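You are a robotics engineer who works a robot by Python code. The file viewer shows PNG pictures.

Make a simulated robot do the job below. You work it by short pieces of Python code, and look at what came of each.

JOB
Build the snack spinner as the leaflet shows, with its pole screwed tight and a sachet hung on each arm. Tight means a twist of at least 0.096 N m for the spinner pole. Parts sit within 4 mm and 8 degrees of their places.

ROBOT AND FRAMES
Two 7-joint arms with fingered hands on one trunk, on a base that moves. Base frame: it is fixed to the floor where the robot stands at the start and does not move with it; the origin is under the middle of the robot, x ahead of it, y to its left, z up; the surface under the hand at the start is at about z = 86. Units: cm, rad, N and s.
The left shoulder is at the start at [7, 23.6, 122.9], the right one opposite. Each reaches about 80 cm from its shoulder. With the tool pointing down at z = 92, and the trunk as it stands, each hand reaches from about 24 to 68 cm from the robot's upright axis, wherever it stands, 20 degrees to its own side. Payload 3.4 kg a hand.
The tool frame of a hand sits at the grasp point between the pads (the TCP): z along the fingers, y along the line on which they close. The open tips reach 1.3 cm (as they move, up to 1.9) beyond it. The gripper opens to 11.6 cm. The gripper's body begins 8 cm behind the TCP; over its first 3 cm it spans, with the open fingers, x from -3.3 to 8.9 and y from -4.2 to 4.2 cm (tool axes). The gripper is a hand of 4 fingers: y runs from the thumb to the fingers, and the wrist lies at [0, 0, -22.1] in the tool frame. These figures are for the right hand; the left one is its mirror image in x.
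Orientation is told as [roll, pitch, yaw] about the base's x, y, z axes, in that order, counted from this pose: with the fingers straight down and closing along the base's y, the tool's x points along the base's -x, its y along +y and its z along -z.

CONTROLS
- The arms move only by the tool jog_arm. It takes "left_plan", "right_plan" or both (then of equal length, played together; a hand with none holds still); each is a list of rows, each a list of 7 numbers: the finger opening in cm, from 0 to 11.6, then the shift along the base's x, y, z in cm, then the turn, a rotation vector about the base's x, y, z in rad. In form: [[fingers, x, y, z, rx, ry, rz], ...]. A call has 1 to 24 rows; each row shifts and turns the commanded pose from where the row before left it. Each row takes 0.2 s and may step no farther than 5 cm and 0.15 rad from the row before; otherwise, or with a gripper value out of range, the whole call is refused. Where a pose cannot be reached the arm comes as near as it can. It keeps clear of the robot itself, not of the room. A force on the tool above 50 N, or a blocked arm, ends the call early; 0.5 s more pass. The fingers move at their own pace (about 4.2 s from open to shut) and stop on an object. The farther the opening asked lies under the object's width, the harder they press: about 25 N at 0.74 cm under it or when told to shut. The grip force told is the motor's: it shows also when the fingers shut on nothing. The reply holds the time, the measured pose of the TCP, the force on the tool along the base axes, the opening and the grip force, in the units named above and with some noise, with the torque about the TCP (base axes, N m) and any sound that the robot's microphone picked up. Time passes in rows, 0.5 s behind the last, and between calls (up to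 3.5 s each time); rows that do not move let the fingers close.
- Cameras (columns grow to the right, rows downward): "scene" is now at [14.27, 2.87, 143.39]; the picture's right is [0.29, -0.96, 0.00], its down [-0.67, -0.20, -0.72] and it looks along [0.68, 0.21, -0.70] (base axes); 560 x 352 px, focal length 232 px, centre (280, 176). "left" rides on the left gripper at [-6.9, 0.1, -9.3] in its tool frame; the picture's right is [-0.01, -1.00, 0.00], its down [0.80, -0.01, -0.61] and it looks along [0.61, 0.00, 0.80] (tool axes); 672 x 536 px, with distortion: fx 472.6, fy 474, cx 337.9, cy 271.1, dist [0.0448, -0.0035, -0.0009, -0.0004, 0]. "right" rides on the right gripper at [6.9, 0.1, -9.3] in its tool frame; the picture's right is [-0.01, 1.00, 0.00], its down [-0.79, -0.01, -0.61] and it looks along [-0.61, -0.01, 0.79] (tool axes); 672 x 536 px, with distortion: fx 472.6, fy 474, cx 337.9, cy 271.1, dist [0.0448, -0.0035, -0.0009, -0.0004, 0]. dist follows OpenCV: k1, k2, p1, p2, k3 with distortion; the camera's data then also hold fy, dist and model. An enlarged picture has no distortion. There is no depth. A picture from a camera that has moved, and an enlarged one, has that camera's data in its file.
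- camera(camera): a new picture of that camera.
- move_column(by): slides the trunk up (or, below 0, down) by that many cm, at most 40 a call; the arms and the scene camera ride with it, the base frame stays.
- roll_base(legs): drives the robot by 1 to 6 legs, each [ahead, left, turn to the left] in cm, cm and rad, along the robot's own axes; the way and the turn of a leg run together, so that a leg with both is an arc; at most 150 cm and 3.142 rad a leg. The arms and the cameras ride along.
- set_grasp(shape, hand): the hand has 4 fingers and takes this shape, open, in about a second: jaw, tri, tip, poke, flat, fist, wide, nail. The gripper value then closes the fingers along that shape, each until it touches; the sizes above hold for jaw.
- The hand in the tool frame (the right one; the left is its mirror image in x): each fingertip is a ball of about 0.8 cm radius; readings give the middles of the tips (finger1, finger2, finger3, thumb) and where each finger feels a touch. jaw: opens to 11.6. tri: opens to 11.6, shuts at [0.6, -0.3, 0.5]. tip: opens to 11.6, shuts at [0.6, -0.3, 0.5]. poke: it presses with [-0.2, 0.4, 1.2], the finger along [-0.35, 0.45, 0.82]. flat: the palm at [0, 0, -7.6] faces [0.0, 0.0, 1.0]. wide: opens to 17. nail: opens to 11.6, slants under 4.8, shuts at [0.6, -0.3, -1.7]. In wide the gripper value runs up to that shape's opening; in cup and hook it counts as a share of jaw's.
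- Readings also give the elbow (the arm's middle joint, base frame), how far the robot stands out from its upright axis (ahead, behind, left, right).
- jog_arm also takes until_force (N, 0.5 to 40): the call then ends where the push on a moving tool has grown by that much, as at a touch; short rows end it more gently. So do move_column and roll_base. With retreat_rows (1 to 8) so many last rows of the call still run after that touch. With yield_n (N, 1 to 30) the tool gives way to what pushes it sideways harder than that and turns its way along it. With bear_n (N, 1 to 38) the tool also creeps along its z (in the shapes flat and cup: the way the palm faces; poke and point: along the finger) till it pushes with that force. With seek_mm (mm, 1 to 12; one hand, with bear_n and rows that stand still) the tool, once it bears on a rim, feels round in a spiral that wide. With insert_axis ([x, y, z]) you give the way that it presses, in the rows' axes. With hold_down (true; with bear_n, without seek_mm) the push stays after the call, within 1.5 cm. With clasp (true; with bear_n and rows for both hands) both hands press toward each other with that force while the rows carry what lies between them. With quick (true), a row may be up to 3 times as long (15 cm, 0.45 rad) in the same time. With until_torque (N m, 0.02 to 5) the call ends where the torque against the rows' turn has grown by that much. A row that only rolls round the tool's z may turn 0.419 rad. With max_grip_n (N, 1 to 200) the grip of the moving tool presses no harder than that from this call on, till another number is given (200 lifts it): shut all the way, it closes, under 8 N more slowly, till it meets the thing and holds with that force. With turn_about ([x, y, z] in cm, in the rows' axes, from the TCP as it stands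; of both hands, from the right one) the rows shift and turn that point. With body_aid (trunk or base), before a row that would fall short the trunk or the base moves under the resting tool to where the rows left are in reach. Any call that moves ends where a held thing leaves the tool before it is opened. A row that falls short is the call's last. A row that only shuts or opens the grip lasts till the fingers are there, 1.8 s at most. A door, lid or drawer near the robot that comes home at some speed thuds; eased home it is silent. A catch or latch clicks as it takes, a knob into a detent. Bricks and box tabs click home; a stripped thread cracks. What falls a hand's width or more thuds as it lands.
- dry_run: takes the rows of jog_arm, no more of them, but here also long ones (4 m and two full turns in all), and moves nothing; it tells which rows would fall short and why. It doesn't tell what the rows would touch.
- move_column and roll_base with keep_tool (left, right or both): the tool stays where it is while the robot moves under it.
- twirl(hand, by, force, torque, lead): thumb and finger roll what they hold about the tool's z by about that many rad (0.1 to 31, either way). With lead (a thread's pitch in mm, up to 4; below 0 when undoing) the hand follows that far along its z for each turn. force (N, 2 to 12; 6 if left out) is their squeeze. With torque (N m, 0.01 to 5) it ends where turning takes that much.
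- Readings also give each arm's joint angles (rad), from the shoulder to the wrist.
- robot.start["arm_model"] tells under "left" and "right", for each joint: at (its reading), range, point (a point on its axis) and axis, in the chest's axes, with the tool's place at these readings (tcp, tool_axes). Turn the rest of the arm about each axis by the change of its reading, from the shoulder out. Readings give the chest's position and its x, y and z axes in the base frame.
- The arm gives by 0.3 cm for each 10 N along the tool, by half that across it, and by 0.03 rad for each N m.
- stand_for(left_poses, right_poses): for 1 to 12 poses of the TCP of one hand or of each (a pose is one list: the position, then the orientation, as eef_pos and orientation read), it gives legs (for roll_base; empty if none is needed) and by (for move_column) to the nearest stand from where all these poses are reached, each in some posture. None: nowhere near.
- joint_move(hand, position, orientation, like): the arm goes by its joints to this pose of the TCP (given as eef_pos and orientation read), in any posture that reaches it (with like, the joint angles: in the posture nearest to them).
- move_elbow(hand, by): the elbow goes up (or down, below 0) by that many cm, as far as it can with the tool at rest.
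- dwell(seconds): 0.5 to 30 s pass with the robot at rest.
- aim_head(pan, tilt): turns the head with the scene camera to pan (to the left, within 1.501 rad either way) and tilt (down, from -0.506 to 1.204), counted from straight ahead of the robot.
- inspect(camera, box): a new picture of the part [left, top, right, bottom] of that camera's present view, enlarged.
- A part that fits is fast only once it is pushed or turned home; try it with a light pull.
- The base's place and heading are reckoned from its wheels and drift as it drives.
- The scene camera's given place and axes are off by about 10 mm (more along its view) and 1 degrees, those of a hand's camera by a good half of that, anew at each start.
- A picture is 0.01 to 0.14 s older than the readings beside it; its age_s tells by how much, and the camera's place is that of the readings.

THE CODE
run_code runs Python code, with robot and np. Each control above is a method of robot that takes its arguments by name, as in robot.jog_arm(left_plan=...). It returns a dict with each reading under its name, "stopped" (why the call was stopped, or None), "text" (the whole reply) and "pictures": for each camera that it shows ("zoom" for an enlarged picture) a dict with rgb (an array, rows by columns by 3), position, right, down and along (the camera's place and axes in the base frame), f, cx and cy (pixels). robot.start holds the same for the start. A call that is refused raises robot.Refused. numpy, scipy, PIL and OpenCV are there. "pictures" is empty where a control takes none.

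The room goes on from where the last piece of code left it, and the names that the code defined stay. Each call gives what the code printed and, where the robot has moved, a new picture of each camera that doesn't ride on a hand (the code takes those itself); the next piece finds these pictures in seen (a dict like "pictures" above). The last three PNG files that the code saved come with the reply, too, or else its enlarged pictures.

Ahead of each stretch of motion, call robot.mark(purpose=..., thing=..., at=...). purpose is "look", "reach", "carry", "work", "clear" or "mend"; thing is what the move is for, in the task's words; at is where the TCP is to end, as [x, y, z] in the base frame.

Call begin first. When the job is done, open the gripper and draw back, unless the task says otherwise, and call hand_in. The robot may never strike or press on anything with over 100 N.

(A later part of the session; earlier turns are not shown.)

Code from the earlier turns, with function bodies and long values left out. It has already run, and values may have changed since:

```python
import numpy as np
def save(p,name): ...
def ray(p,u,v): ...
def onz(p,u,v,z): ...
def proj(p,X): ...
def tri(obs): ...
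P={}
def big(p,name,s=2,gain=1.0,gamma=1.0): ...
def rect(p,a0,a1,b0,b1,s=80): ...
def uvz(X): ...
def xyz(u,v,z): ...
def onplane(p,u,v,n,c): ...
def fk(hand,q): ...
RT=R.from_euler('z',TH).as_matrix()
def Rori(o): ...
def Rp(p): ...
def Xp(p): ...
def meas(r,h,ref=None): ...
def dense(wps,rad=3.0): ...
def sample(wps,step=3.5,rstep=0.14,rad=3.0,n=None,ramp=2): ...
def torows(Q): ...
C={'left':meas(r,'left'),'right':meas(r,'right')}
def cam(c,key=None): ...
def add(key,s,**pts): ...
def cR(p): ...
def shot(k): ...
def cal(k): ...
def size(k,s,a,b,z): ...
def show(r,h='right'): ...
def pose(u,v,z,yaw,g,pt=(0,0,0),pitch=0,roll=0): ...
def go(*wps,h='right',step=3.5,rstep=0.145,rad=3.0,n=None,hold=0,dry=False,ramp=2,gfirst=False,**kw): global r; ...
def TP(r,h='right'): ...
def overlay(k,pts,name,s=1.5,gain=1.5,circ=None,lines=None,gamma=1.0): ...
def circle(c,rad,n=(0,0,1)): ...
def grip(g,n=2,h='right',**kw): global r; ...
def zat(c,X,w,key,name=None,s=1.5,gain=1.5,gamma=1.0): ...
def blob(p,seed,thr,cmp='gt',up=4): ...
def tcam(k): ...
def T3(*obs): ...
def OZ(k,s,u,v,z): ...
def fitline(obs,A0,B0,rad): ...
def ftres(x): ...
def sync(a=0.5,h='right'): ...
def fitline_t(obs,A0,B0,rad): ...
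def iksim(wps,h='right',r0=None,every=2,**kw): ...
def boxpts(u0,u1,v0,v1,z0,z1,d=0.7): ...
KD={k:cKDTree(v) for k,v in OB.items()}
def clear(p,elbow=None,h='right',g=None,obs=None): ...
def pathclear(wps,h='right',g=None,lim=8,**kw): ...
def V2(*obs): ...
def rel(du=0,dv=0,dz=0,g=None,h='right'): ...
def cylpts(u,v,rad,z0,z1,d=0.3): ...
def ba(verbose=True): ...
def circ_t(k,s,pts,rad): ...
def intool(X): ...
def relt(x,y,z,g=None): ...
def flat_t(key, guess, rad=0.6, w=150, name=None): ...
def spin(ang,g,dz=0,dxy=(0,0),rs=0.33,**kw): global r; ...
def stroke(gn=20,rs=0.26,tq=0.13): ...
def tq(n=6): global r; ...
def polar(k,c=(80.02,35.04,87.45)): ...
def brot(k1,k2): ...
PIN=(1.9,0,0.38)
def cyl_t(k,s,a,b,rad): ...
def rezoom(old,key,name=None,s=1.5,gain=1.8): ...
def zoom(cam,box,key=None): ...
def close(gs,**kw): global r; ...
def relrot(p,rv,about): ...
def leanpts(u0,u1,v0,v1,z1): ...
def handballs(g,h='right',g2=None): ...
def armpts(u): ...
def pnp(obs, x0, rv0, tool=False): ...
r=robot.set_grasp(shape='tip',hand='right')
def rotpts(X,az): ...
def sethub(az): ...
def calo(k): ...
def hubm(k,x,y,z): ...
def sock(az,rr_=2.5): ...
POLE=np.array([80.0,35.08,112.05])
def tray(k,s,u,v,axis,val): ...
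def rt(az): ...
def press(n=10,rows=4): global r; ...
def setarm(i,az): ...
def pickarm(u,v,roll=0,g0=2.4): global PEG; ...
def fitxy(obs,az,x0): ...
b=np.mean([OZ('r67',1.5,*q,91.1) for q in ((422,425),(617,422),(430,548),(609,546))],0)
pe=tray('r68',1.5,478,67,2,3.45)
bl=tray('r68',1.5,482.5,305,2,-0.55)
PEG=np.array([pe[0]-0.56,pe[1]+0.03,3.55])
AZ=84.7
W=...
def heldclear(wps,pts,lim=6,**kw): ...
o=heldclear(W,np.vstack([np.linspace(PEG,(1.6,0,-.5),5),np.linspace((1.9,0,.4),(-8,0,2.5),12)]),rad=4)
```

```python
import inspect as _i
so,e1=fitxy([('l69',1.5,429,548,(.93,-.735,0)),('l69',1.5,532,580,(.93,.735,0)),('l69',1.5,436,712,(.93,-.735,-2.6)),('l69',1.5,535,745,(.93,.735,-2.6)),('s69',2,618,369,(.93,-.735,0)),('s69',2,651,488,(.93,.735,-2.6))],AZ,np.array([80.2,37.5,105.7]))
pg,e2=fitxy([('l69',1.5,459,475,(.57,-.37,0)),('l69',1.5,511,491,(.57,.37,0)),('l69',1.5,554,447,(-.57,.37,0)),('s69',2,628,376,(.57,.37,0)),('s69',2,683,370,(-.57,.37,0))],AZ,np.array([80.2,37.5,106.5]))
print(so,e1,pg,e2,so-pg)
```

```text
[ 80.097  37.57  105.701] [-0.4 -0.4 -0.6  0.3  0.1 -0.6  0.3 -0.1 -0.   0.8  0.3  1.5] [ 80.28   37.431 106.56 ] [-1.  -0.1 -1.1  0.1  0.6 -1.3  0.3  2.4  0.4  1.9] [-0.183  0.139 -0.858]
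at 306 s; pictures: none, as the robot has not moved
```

```python
d=so-pg
robot.mark(purpose="carry",thing="third arm into the hub socket",at=list(xyz(C['right'][0]+d[0],C['right'][1]+d[1],107.6)))
go(rel(d[0],d[1],-0.25),rel(d[0],d[1],d[2]-2.5),step=0.25,rad=0.1,until_force=5,ramp=0)
zat('left',(80.1,37.6,106),160,'l70','a.png',1.5,1.0)
zat('scene',(80.1,37.6,106),93,'s70','b.png',2,1.0)
```

```text
t 309.1 stop None | uvz [ 80.02  39.5  107.46] rpy [  1.7 -14.3  84.8] dcmd [-0.14  0.02  0.09] | w 1.42 gf 25.0 F [1.  0.5 4.1] T [-0.08  0.    0.02]
   right_touch [[1.91, 0.6, 0.34], None, None, [1.9, -0.83, 0.25]]
   right joints allow a turn about the tool's z of [1.745, -4.189]
at 309 s; pictures: scene, a.png, b.png
```

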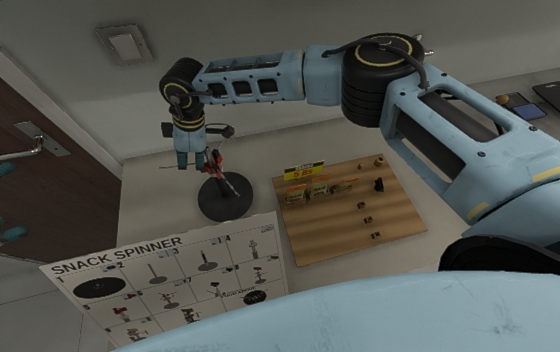

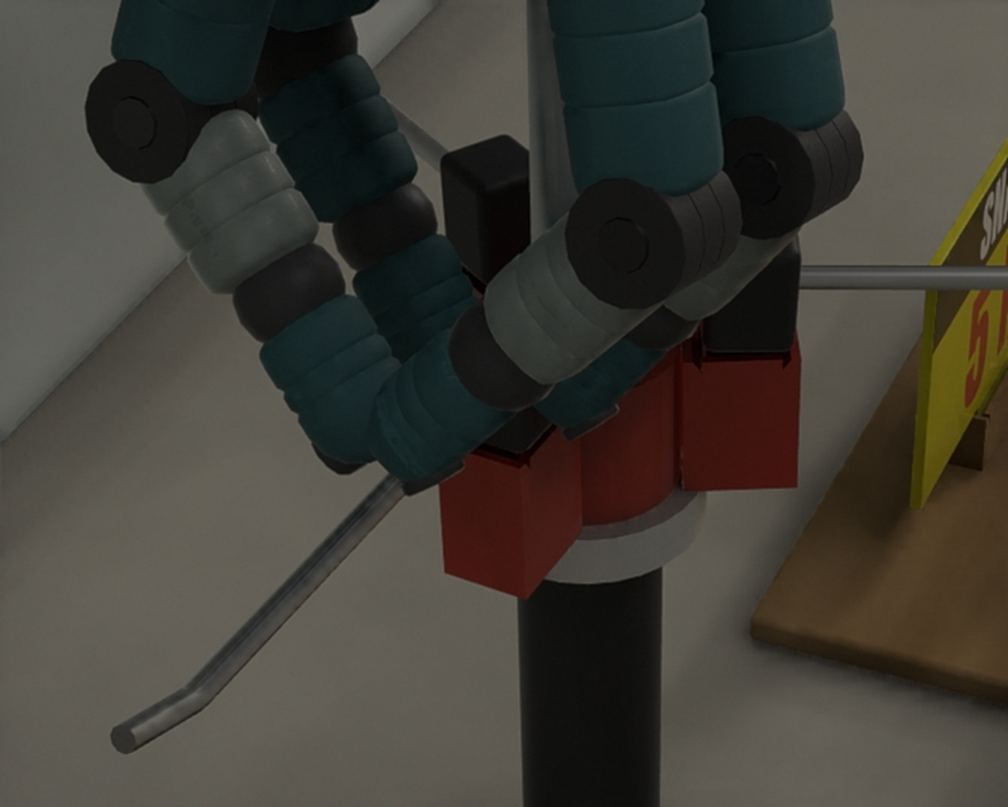

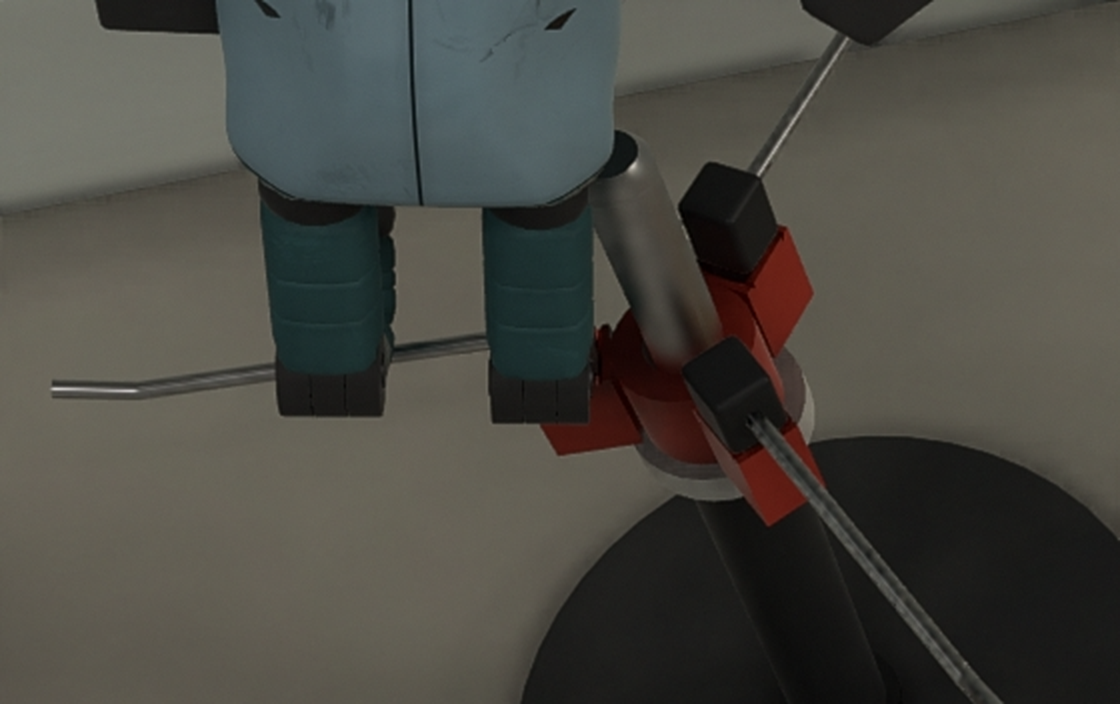

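```python
robot.mark(purpose="work",thing="press the third arm home",at=list(xyz(*C['right'][:3])))
press(9,4)
robot.mark(purpose="clear",thing="third arm",at=list(xyz(*C['right'][:3])))
grip(2.8,1); setarm(3,85)
zat('scene',(71,-14,89),93,'s71','a.png',2,1.3)
zat('left',(71,-14,89),112,'l71','b.png',1.5,1.8)
zat('left',(80.1,37.6,106),200,'l71b','c.png',1.5,1.5)
```

```text
t 310.1 stop None | uvz [ 80.03  39.52 107.41] rpy [  1.8 -14.2  84.8] dcmd [-0.12  0.04  0.04] | w 1.43 gf 25.0 F [0.3 1.1 8. ] T [-0.15 -0.01  0.02]
   left_mean force [0.15, -0.2, -0.01]
   right_mean force [0.36, 0.77, 7.38]
   right_touch [[1.94, 0.5, 0.31], None, None, [1.81, -0.9, 0.3]]
   right joints allow a turn about the tool's z of [1.745, -4.189]
t 312.2 stop None | uvz [ 80.17  39.52 107.45] rpy [  1.8 -14.2  84.8] dcmd [ 0.14 -0.    0.04] | w 2.9 gf 0.0 F [0.  0.1 0.4] T [-0.02  0.01 -0.01]
   left_mean force [0.06, 0.16, -0.15]
   right_mean force [-0.07, -0.22, 0.5]
   right joints allow a turn about the tool's z of [1.745, -4.189]
[[1.9, 2.04, 0.3], [-1.93, 2.15, 0.31], [-1.91, -2.26, 0.38], [1.84, -2.25, 0.47]]
at 312 s; pictures: scene, a.png, b.png, c.png
```

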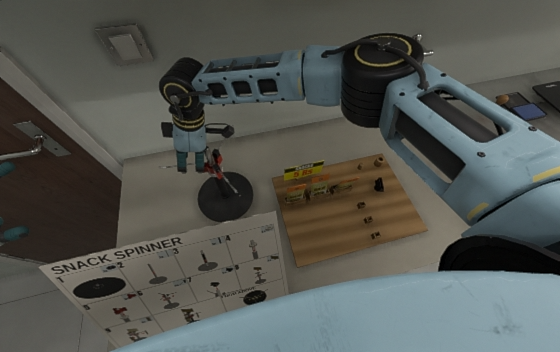

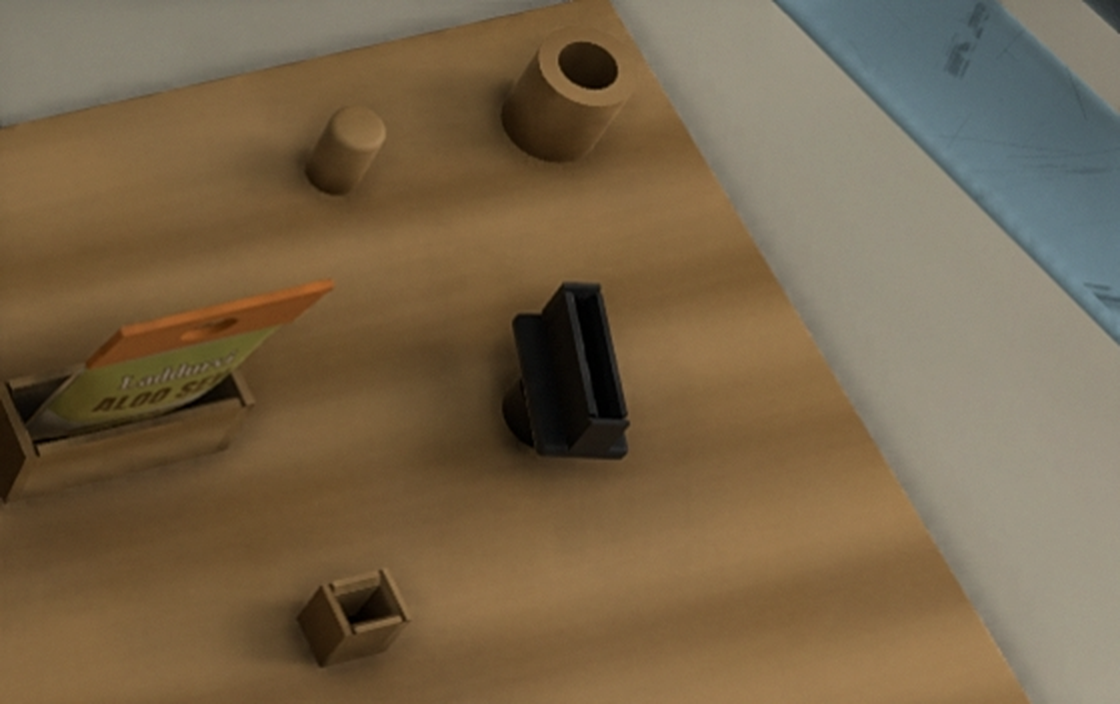

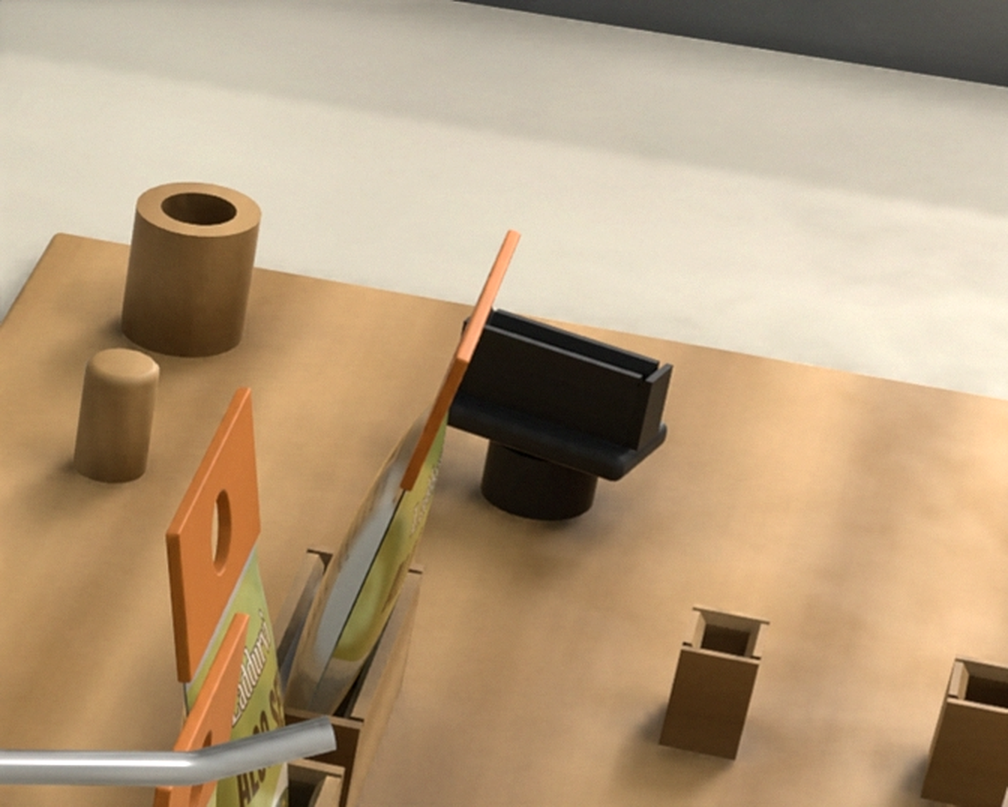

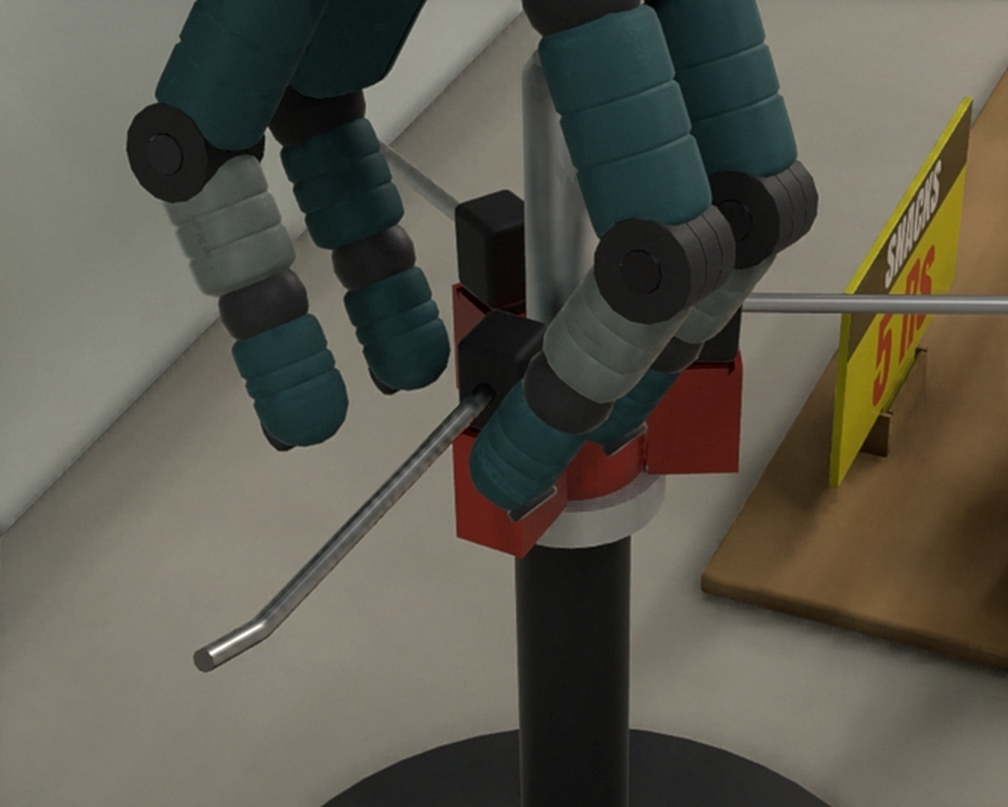

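```python
a=T3(('s71',2,588,419),('l71',1.5,651,378)); b=T3(('s71',2,629,420),('l71',1.5,672,366))
print(a,b)
print(T3(('s71',2,538,452),('l71',1.5,622,463)),T3(('s71',2,627,452),('l71',1.5,667,428)))
for q in [(563,284),(599,283),(588,419),(629,420)]: print(OZ('s71',2,*q,91.1))
```

```text
(array([ 68.175, -12.793,  90.8  ]), [0.06, 0.06]) (array([ 67.907, -13.918,  90.619]), [0.1, 0.1])
(array([ 68.292, -12.1  ,  89.108]), [0.01, 0.01]) (array([ 67.725, -14.524,  88.879]), [0.07, 0.07])
[ 71.996 -13.866  91.1  ]
[ 71.787 -14.819  91.1  ]
[ 68.126 -12.636  91.1  ]
[ 67.836 -13.662  91.1  ]
at 312 s; pictures: none, as the robot has not moved
```

```python
print([k for k in P.keys()] if 'P' in globals() else None)
big(zoom('scene',[190,215,300,325],'s72'),'a.png',1.6,1.3)
```

```text
['r0arms', 'r0clip', 'r0sach', 's0sach', 's0arms', 's0hub', 'r0pole', 'r1arms', 'r1pole', 's1br', 'shelf', 's2base', 'R2', 'L2', 'S3', 's3hand', 'l2base', 's3base', 'r2a', 'r2b', 'l2a', 'l2b', 's3a', 's3b', 'R3', 'r3a', 'r3b', 'r3c', 'R4', 'R5', 'ltmp', 'l6', 'stmp', 's6', 'rtmp', 'r6', 's7', 'l7', 'R7', 's8', 'r8', 's9', 'l9', 'r9', 's0leaf', 'R10', 'R11', 'l11', 'r11a', 'r11b', 's11', 'R12', 'R13', 'L13', 'l14', 's14', 'r14', 'l14t', 's14t', 'l15', 'r15', 'l16', 'r16', 'l17t', 's17t', 'R17', 'R18', 'r18', 'r18b', 'r19', 'l19', 's19', 'r20', 'l20', 'r21', 'r22', 'l22', 'r23', 'r24', 'l24', 'l25', 'l26', 'l27', 'l28', 'R29', 'r29', 'l29', 'r30', 'r31', 's31', 'r32', 'l32', 's32', 'r33', 'r34', 's2full', 'l35', 's35', 'r35', 'l36', 's36', 'L37', 'l37', 's38', 'l38', 'R39', 'r39', 's39', 'r39h', 'r39a', 'R40', 'r41', 'r42', 'r43', 'r44', 'l44', 'r45', 'r46', 'l46', 's46', 'l47', 'R47', 'l48', 'l49', 'r50', 'r51', 'l51', 'r52', 'r53', 'l53', 's53', 'l54', 's54', 'r54', 'l55', 'l56', 'R57', 'l57',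 's57', 'r57', 'r58', 'r59', 's59', 'l60', 's60', 'R60', 'l61', 'l62', 'r63', 'l63', 's63', 'r64', 'l65', 's65', 'r65', 'l66', 'r67', 'l67', 's67', 'r68', 'l69', 's69', 'r69', 'l70', 's70', 's71', 'l71', 'l71b']
at 312 s; pictures: a.png
```

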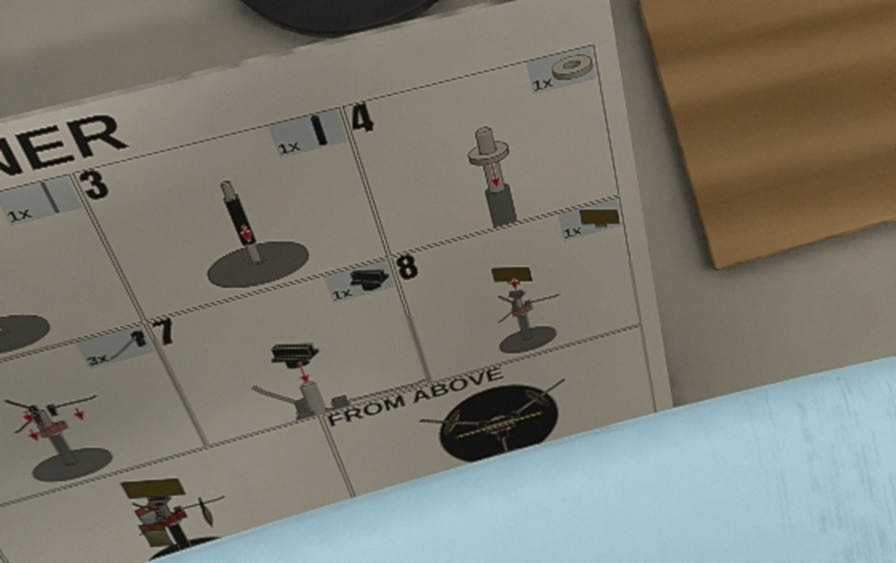

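```python
cs=np.array([OZ('s71',2,*q,90.7) for q in [(563,284),(599,283),(588,419),(629,420)]]); CAP=cs.mean(0); dd=cs[:2].mean(0)-cs[2:].mean(0); CY=np.degrees(np.arctan2(dd[1],dd[0])); print(CAP,CY,np.linalg.norm(dd))
for yw in (CY+180,CY):
    W=[rel(0,0.8,8.5),pose(75,20,116.5,85+(yw-85)*0.35,2.8,PIN,pitch=-7),pose(CAP[0],CAP[1],104,yw,2.8,PIN),pose(CAP[0],CAP[1],94.2,yw,2.8,PIN)]
    pathclear(W); iksim(W,every=4)
```

```text
[ 70.098 -13.998  90.7  ] -16.972505623434074 4.113603745750709
{'s1': (3.4, 76), 'clip': (2.2, 76), 'shelf': (7.0, 25), 'pole': (1.7, 0), 'h1': (7.3, 76), 'hub': (0.6, 0), 'w1': (2.2, 0), 'w2': (1.9, 0), 'w3': (0.3, 0)} 77
0 [ 1.46 -0.01 -1.75  1.13 -1.47  1.13  1.2 ] elb [ 66.   8. 135.] wr [ 80.  34. 129.]
4 [ 1.61  0.09 -1.67  1.29 -1.39  1.29  1.2 ] elb [ 66.   5. 140.] wr [ 80.  33. 138.]
8 [ 1.67  0.5  -1.69  1.75 -1.4   1.38  0.92] elb [ 64.  -6. 141.] wr [ 76.  22. 139.]
12 [ 1.66  0.9  -1.76  2.01 -1.49  1.4   0.46] elb [ 58. -15. 140.] wr [ 74.  11. 136.]
16 [ 1.61  1.27 -1.86  2.08 -1.64  1.35 -0.13] elb [ 49. -20. 138.] wr [ 71.  -1. 131.]
20 [ 1.55  1.54 -1.94  1.97 -1.73  1.21 -0.79] elb [ 42. -22. 138.] wr [ 69. -12. 126.]
24 [ 1.38  1.37 -2.07  1.76 -1.77  0.9  -0.81] elb [ 46. -21. 136.] wr [ 68. -13. 117.]
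{'s1': (3.8, 76), 'clip': (2.2, 77), 'shelf': (7.0, 25), 'pole': (1.7, 0), 'h1': (7.3, 77), 'hub': (0.6, 0), 'w1': (2.2, 0), 'w2': (1.9, 0), 'w3': (0.3, 0)} 78
0 [ 1.46 -0.01 -1.75  1.13 -1.47  1.13  1.2 ] elb [ 66.   8. 135.] wr [ 80.  34. 129.]
4 [ 1.63  0.1  -1.68  1.32 -1.41  1.26  1.38] elb [ 66.   5. 140.] wr [ 79.  32. 138.]
8 [ 1.75  0.52 -1.77  1.81 -1.48  1.29  1.88] elb [ 63.  -6. 143.] wr [ 75.  22. 139.]
12 [ 1.77  0.9  -1.89  2.03 -1.58  1.3   2.14] elb [ 57. -15. 142.] wr [ 73.  11. 136.]
16 [ 1.73  1.24 -1.99  2.03 -1.67  1.27  2.23] elb [ 50. -20. 139.] wr [ 73.  -1. 131.]
20 [ 1.67  1.43 -2.06  1.82 -1.66  1.19  2.23] elb [ 45. -22. 138.] wr [ 72. -13. 127.]
24 [ 1.46  1.26 -2.16  1.59 -1.63  0.89  2.23] elb [ 49. -20. 136.] wr [ 72. -15. 117.]
at 312 s; pictures: none, as the robot has not moved
```

```python
yw=CY+180
W=[rel(0,0.8,8.5),pose(75,20,116.5,85+(yw-85)*0.35,2.8,PIN,pitch=-7),pose(CAP[0],CAP[1],104,yw,2.4,PIN),pose(CAP[0],CAP[1],93.6,yw,2.4,PIN)]
robot.mark(purpose="reach",thing="cap (sign clip)",at=list(xyz(*pose(CAP[0],CAP[1],90.2,yw,2.4,PIN)[:3])))
go(*W)
zat('right',(CAP[0],CAP[1],91.5),260,'r73','a.png',1.5,1.8)
zat('scene',(CAP[0],CAP[1],91.5),93,'s73','b.png',2,1.5)
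zat('left',(CAP[0],CAP[1],91.5),112,'l73','c.png',1.5,1.8)
print(r['right_fingertips'])
```

```text
t 318.2 stop None | uvz [ 68.55 -13.33  93.81] rpy [ -0.2   0.3 163.1] dcmd [ 0.27  0.11 -0.17] | w 2.46 gf 0.1 F [ 0.2  0.5 -0.5] T [-0.02 -0.04  0.  ]
   right joints allow a turn about the tool's z of [3.84, -2.094]
[[1.9, 1.99, 0.47], [-1.84, 1.99, 0.52], [-1.93, -2.02, 0.47], [1.88, -1.99, 0.4]]
at 318 s; pictures: scene, a.png, b.png, c.png
```

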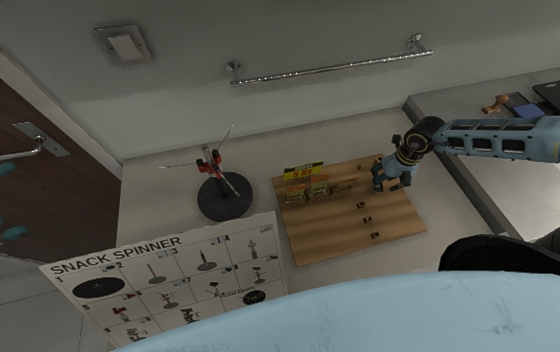

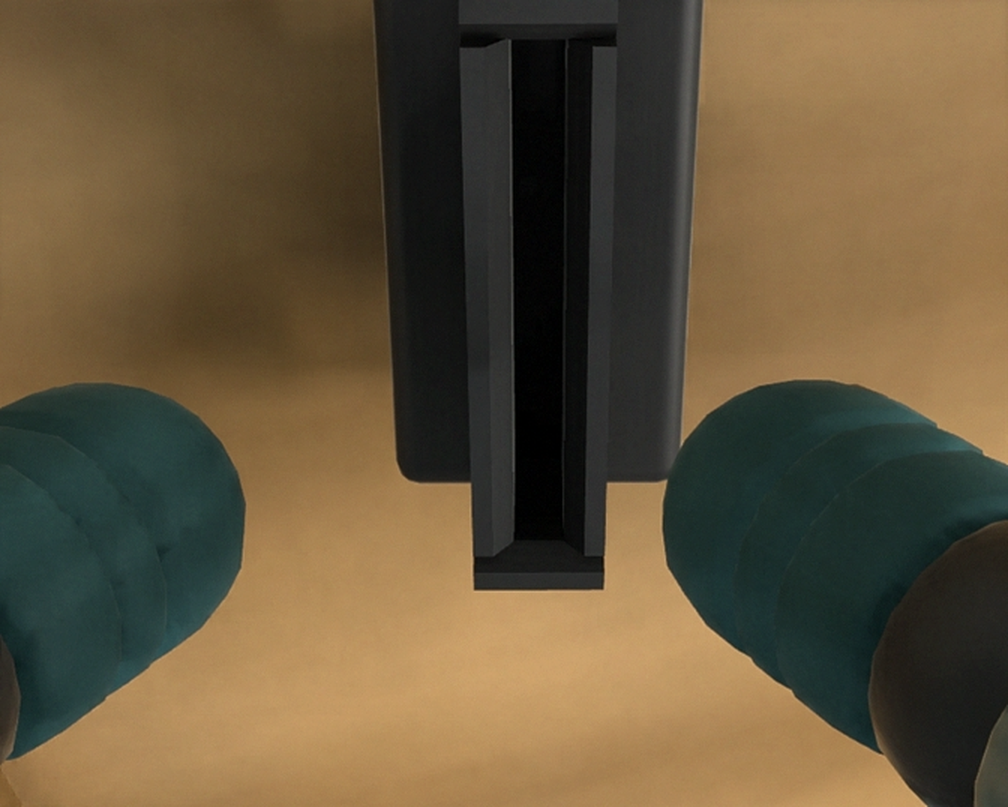

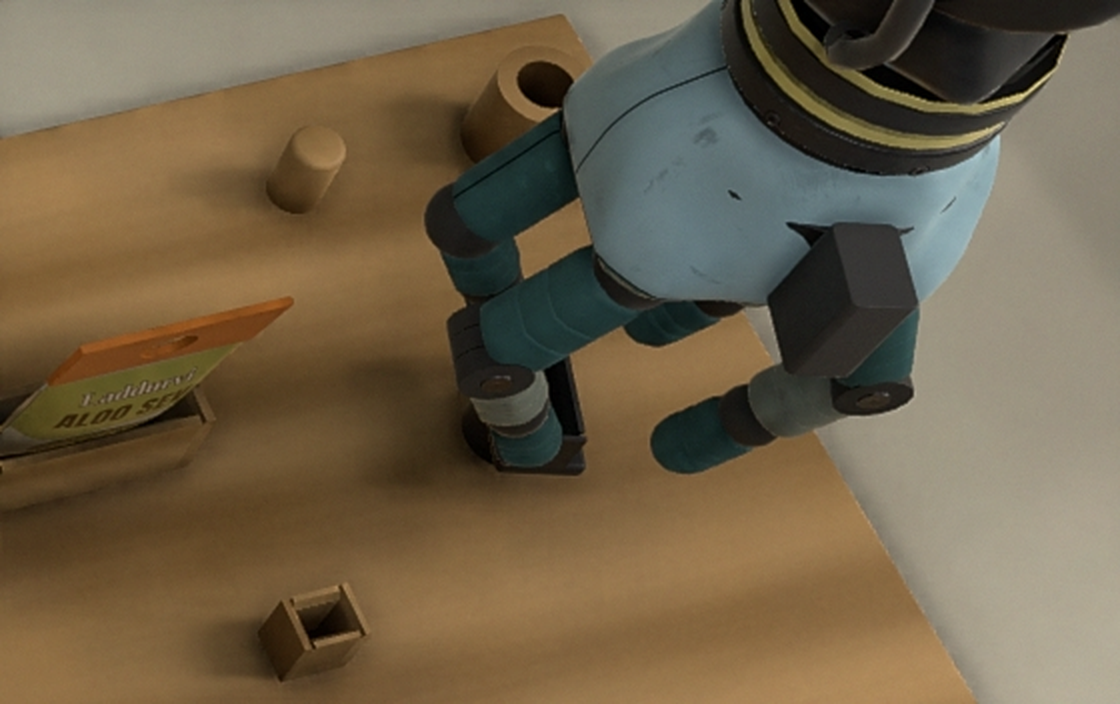

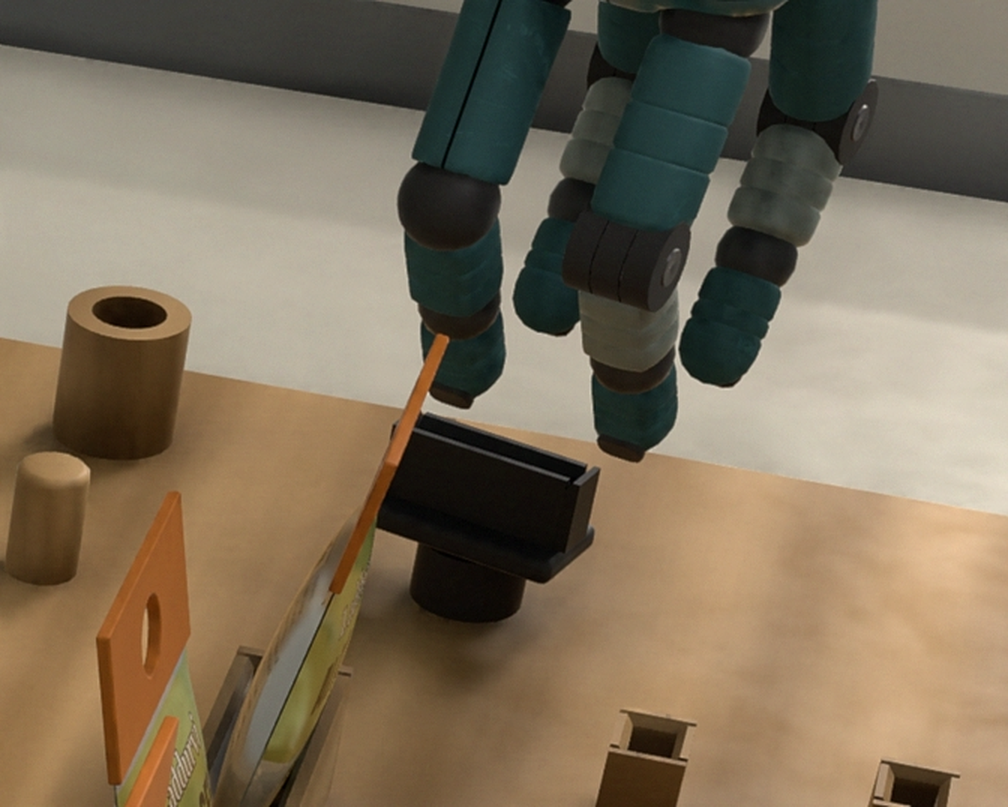

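```python
zat('right',(CAP[0]+0.5,CAP[1]-0.5,90.3),300,'r73b','a.png',1.5,2.2)
print(T3(('s71',2,588,419),('l71',1.5,651,378),('r73',1.5,473,589))); print(T3(('s71',2,629,420),('l71',1.5,672,366),('r73',1.5,604,589)))
print(T3(('l71',1.5,651,378),('r73',1.5,473,589))); print(T3(('l71',1.5,672,366),('r73',1.5,604,589)))
cs=np.array([OZ('r73',1.5,*q,90.7) for q in [(458,24),(618,24),(473,573),(604,573)]]); print(cs,cs.mean(0))
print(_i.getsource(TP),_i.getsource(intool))
```

```text
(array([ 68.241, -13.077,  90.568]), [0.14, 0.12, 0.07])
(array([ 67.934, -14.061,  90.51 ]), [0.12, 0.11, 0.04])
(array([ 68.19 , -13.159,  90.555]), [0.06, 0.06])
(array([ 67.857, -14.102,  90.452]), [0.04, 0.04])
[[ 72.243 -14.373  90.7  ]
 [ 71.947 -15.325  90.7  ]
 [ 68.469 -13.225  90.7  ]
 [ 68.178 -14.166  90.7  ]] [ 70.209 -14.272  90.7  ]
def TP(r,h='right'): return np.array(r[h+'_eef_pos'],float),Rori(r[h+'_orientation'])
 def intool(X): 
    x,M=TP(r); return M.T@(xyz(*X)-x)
at 318 s; pictures: a.png
```

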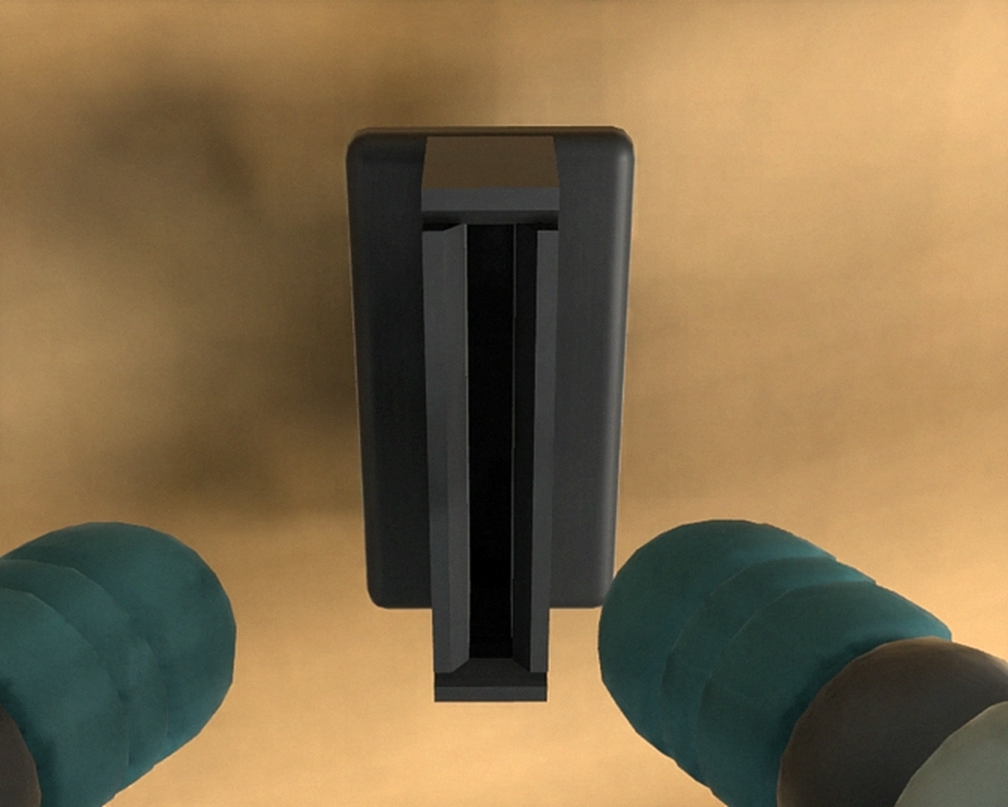

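```python
cs=np.array([OZ('r73b',1.5,*q,90.55) for q in [(421,187),(559,187),(435,701),(547,701)]]); CAP=cs.mean(0); dd=cs[:2].mean(0)-cs[2:].mean(0); CY=np.degrees(np.arctan2(dd[1],dd[0])); print(CAP,CY,np.linalg.norm(dd),np.linalg.norm(cs[0]-cs[1]),intool(CAP))
yw=CY+180
go(pose(CAP[0]-.1,CAP[1]-.05,92.0,yw,2.4,PIN),pose(CAP[0]-.1,CAP[1]-.05,90.1,yw,2.4,PIN),step=1.0,rad=1,until_force=4)
print(intool(CAP))
zat('right',(CAP[0],CAP[1],90.3),330,'r74','a.png',1.5,2.2); rezoom('l73','l74','b.png')
```

```text
[ 70.157 -14.259  90.55 ] -16.944909309453273 4.2997645022198325 0.9949190593701851 [1.784 0.432 3.269]
t 320.2 stop None | uvz [ 68.53 -13.75  90.12] rpy [ -0.2   0.2 163.1] dcmd [ 0.29  0.   -0.36] | w 2.46 gf 0.2 F [-0.7 -0.7  0.4] T [ 0.02 -0.    0.04]
   right joints allow a turn about the tool's z of [3.84, -2.094]
[ 1.707  0.007 -0.423]
at 320 s; pictures: scene, a.png, b.png
```

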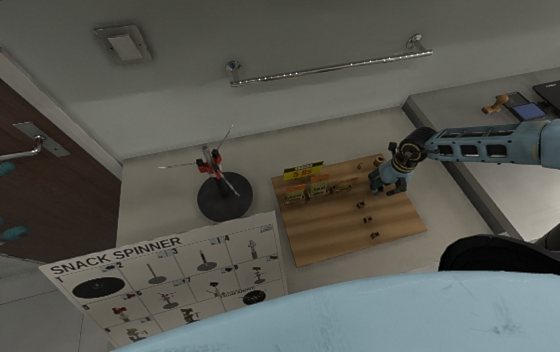

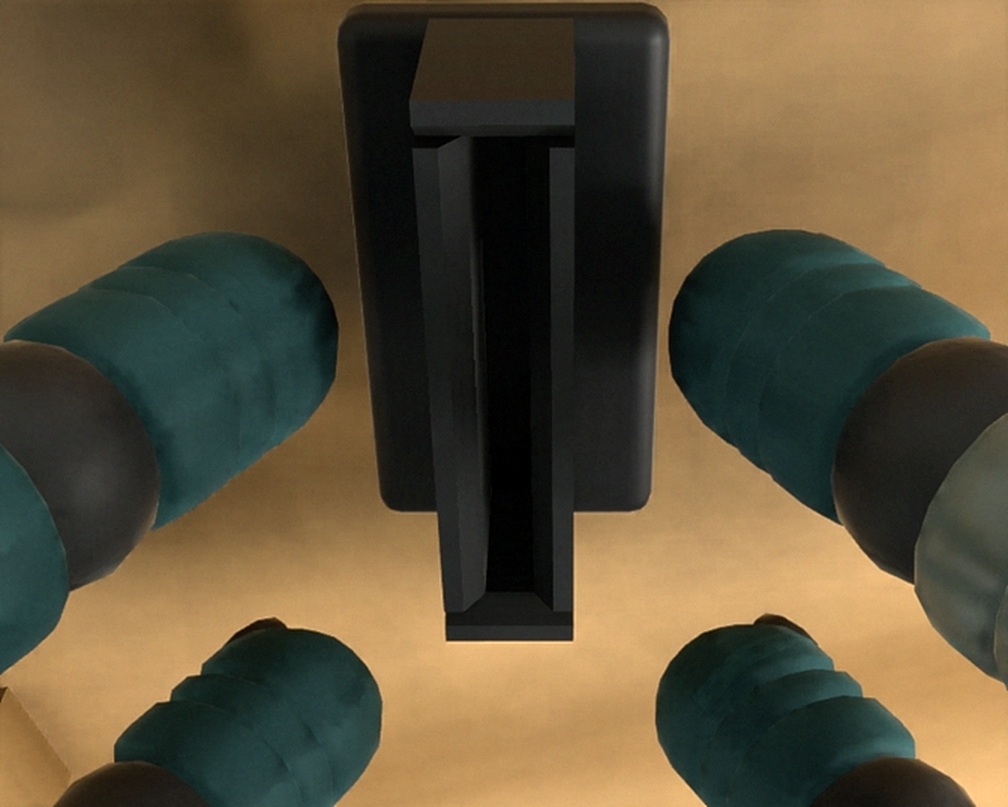

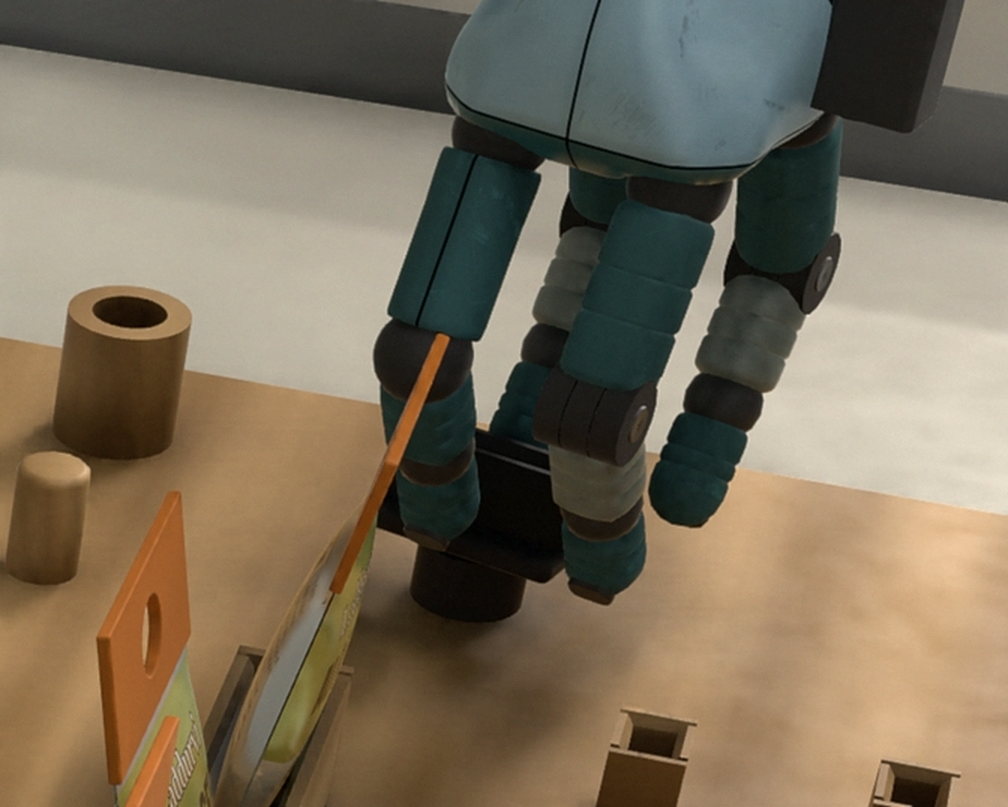

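```python
go(rel(-0.15,0.05,0.35,g=2.4),n=1,ramp=0)
print(intool(CAP))
close([2.0,1.6,1.2,0.8,0.4,0.0,0.0])
print(intool(CAP))
rezoom('r74','r75','a.png',1.5,2.2); rezoom('l73','l75','b.png')
```

```text
t 320.7 stop None | uvz [ 68.3  -13.91  90.48] rpy [ -0.1   0.3 163.1] dcmd [ 0.21 -0.21 -0.35] | w 2.46 gf 0.0 F [ 0.1 -0.3  0.2] T [ 0.01 -0.    0.01]
   right joints allow a turn about the tool's z of [3.84, -2.094]
[ 1.877 -0.208 -0.058]
t 322.5 stop None | uvz [ 68.36 -13.84  90.65] rpy [ -0.2   0.3 163.1] dcmd [ 0.27 -0.13 -0.18] | w 1.36 gf 25.2 F [0.3 1.1 0.5] T [ 0.06  0.01 -0.03]
   left_mean force [-0.1, -0.02, -0.03]
   right_mean force [0.07, 0.23, 0.0]
   right_touch [[1.88, 0.3, 0.24], None, None, [1.92, -0.72, 0.24]]
   right joints allow a turn about the tool's z of [3.84, -2.094]
[[1.92, 0.8, 0.24], [-1.83, 0.55, -0.01], [-1.97, -0.47, 0.08], [1.88, -1.19, 0.37]]
[ 1.837 -0.121  0.112]
at 323 s; pictures: scene, a.png, b.png
```

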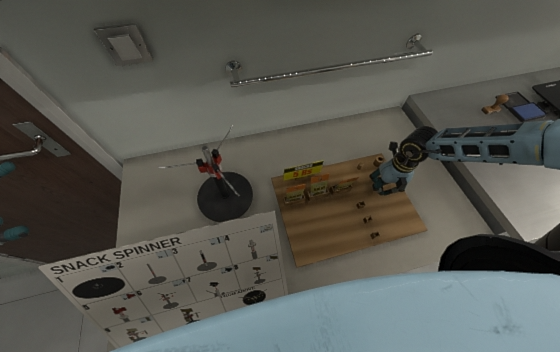

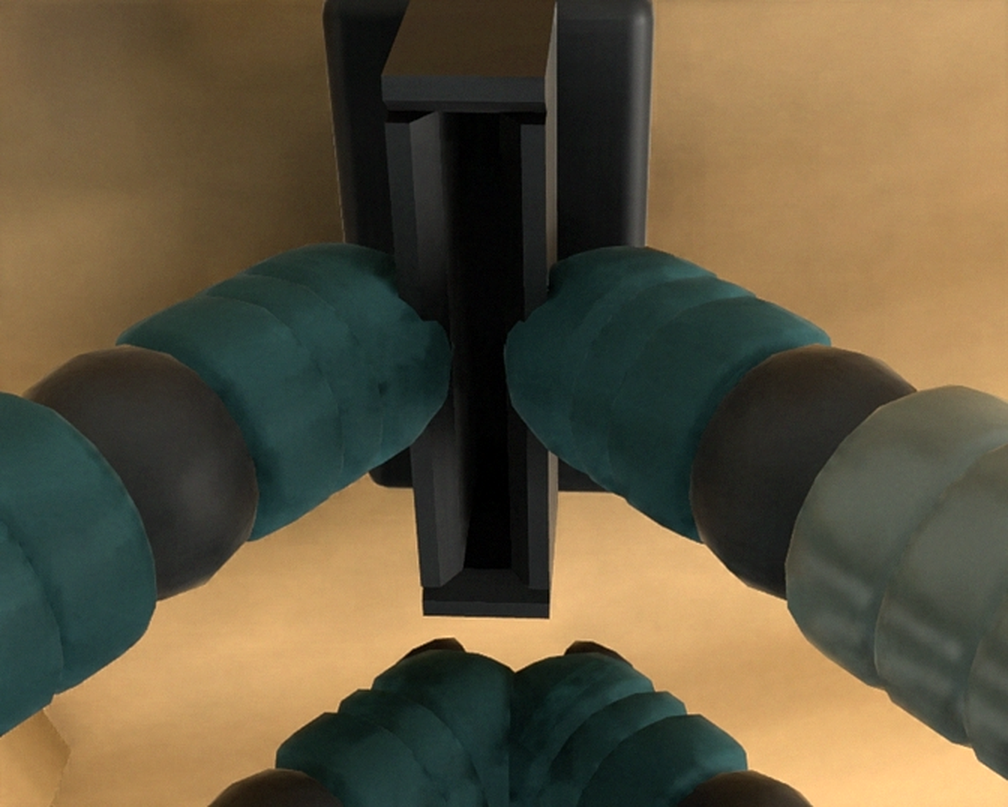

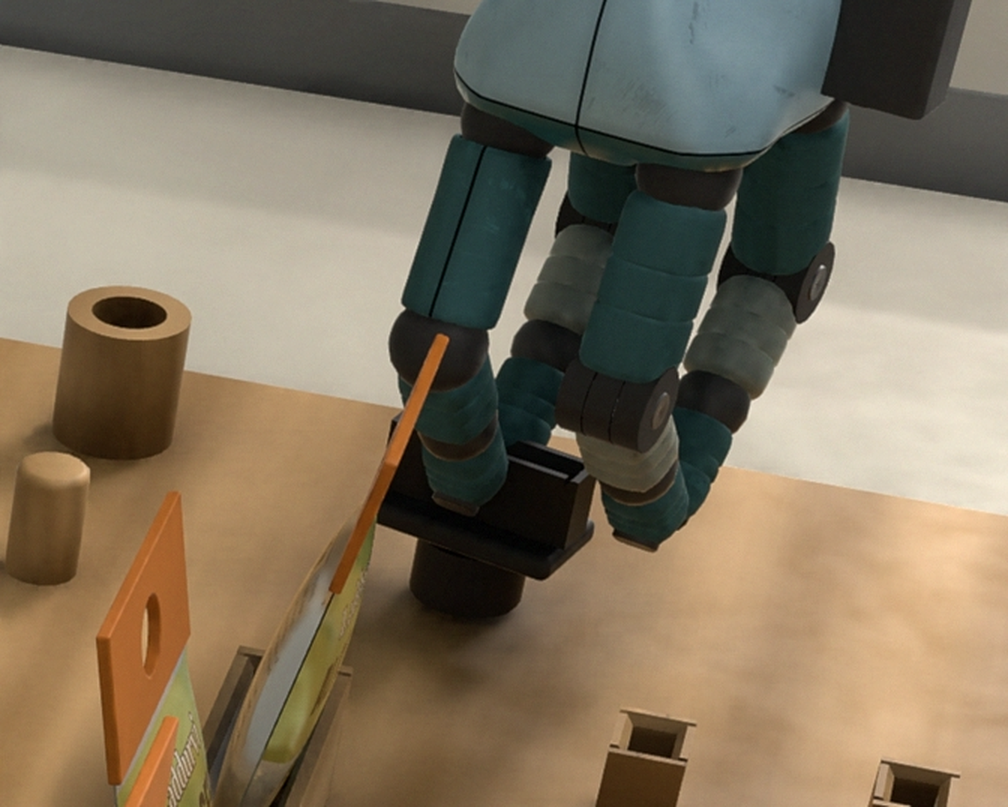

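```python
CM=[(2.15,-.5,0),(2.15,.5,0),(-2.15,-.5,0),(-2.15,.5,0)]
o,Rc,e=pnp([('r75',1.5,*q,m) for q,m in zip([(382,75),(545,78),(424,615),(550,618)],CM)],[1.9,0,0],[0,0,0],tool=True); print(o,Rc.as_euler('xyz',degrees=True),e)
robot.mark(purpose="carry",thing="cap onto the pole top",at=list(xyz(*pose(POLE[0],POLE[1],114.2,90,0,PIN)[:3])))
go(rel(0,0,4.0),step=1.0,until_force=6)
rezoom('r74','r76','a.png',1.5,2.2); rezoom('l73','l76','b.png'); print(r['right_fingertips'])
```

```text
[ 1.779 -0.157 -0.05 ] [-2.765  0.078  0.154] [ 0.   0.3  0.  -0.3 -0.1 -0.2  0.   0.2]
t 324.8 stop None | uvz [ 68.26 -13.77  94.46] rpy [ -0.1   0.3 163.1] dcmd [ 0.17 -0.07 -0.37] | w 1.36 gf 25.3 F [-0.9  0.  -0.8] T [ 0.02 -0.01  0.03]
   right_touch [[1.94, 0.24, 0.2], None, None, [1.98, -0.74, 0.2]]
   right joints allow a turn about the tool's z of [3.84, -2.094]
[[1.92, 0.8, 0.24], [-1.83, 0.55, -0.01], [-1.97, -0.47, 0.08], [1.88, -1.19, 0.37]]
at 325 s; pictures: scene, a.png, b.png
```

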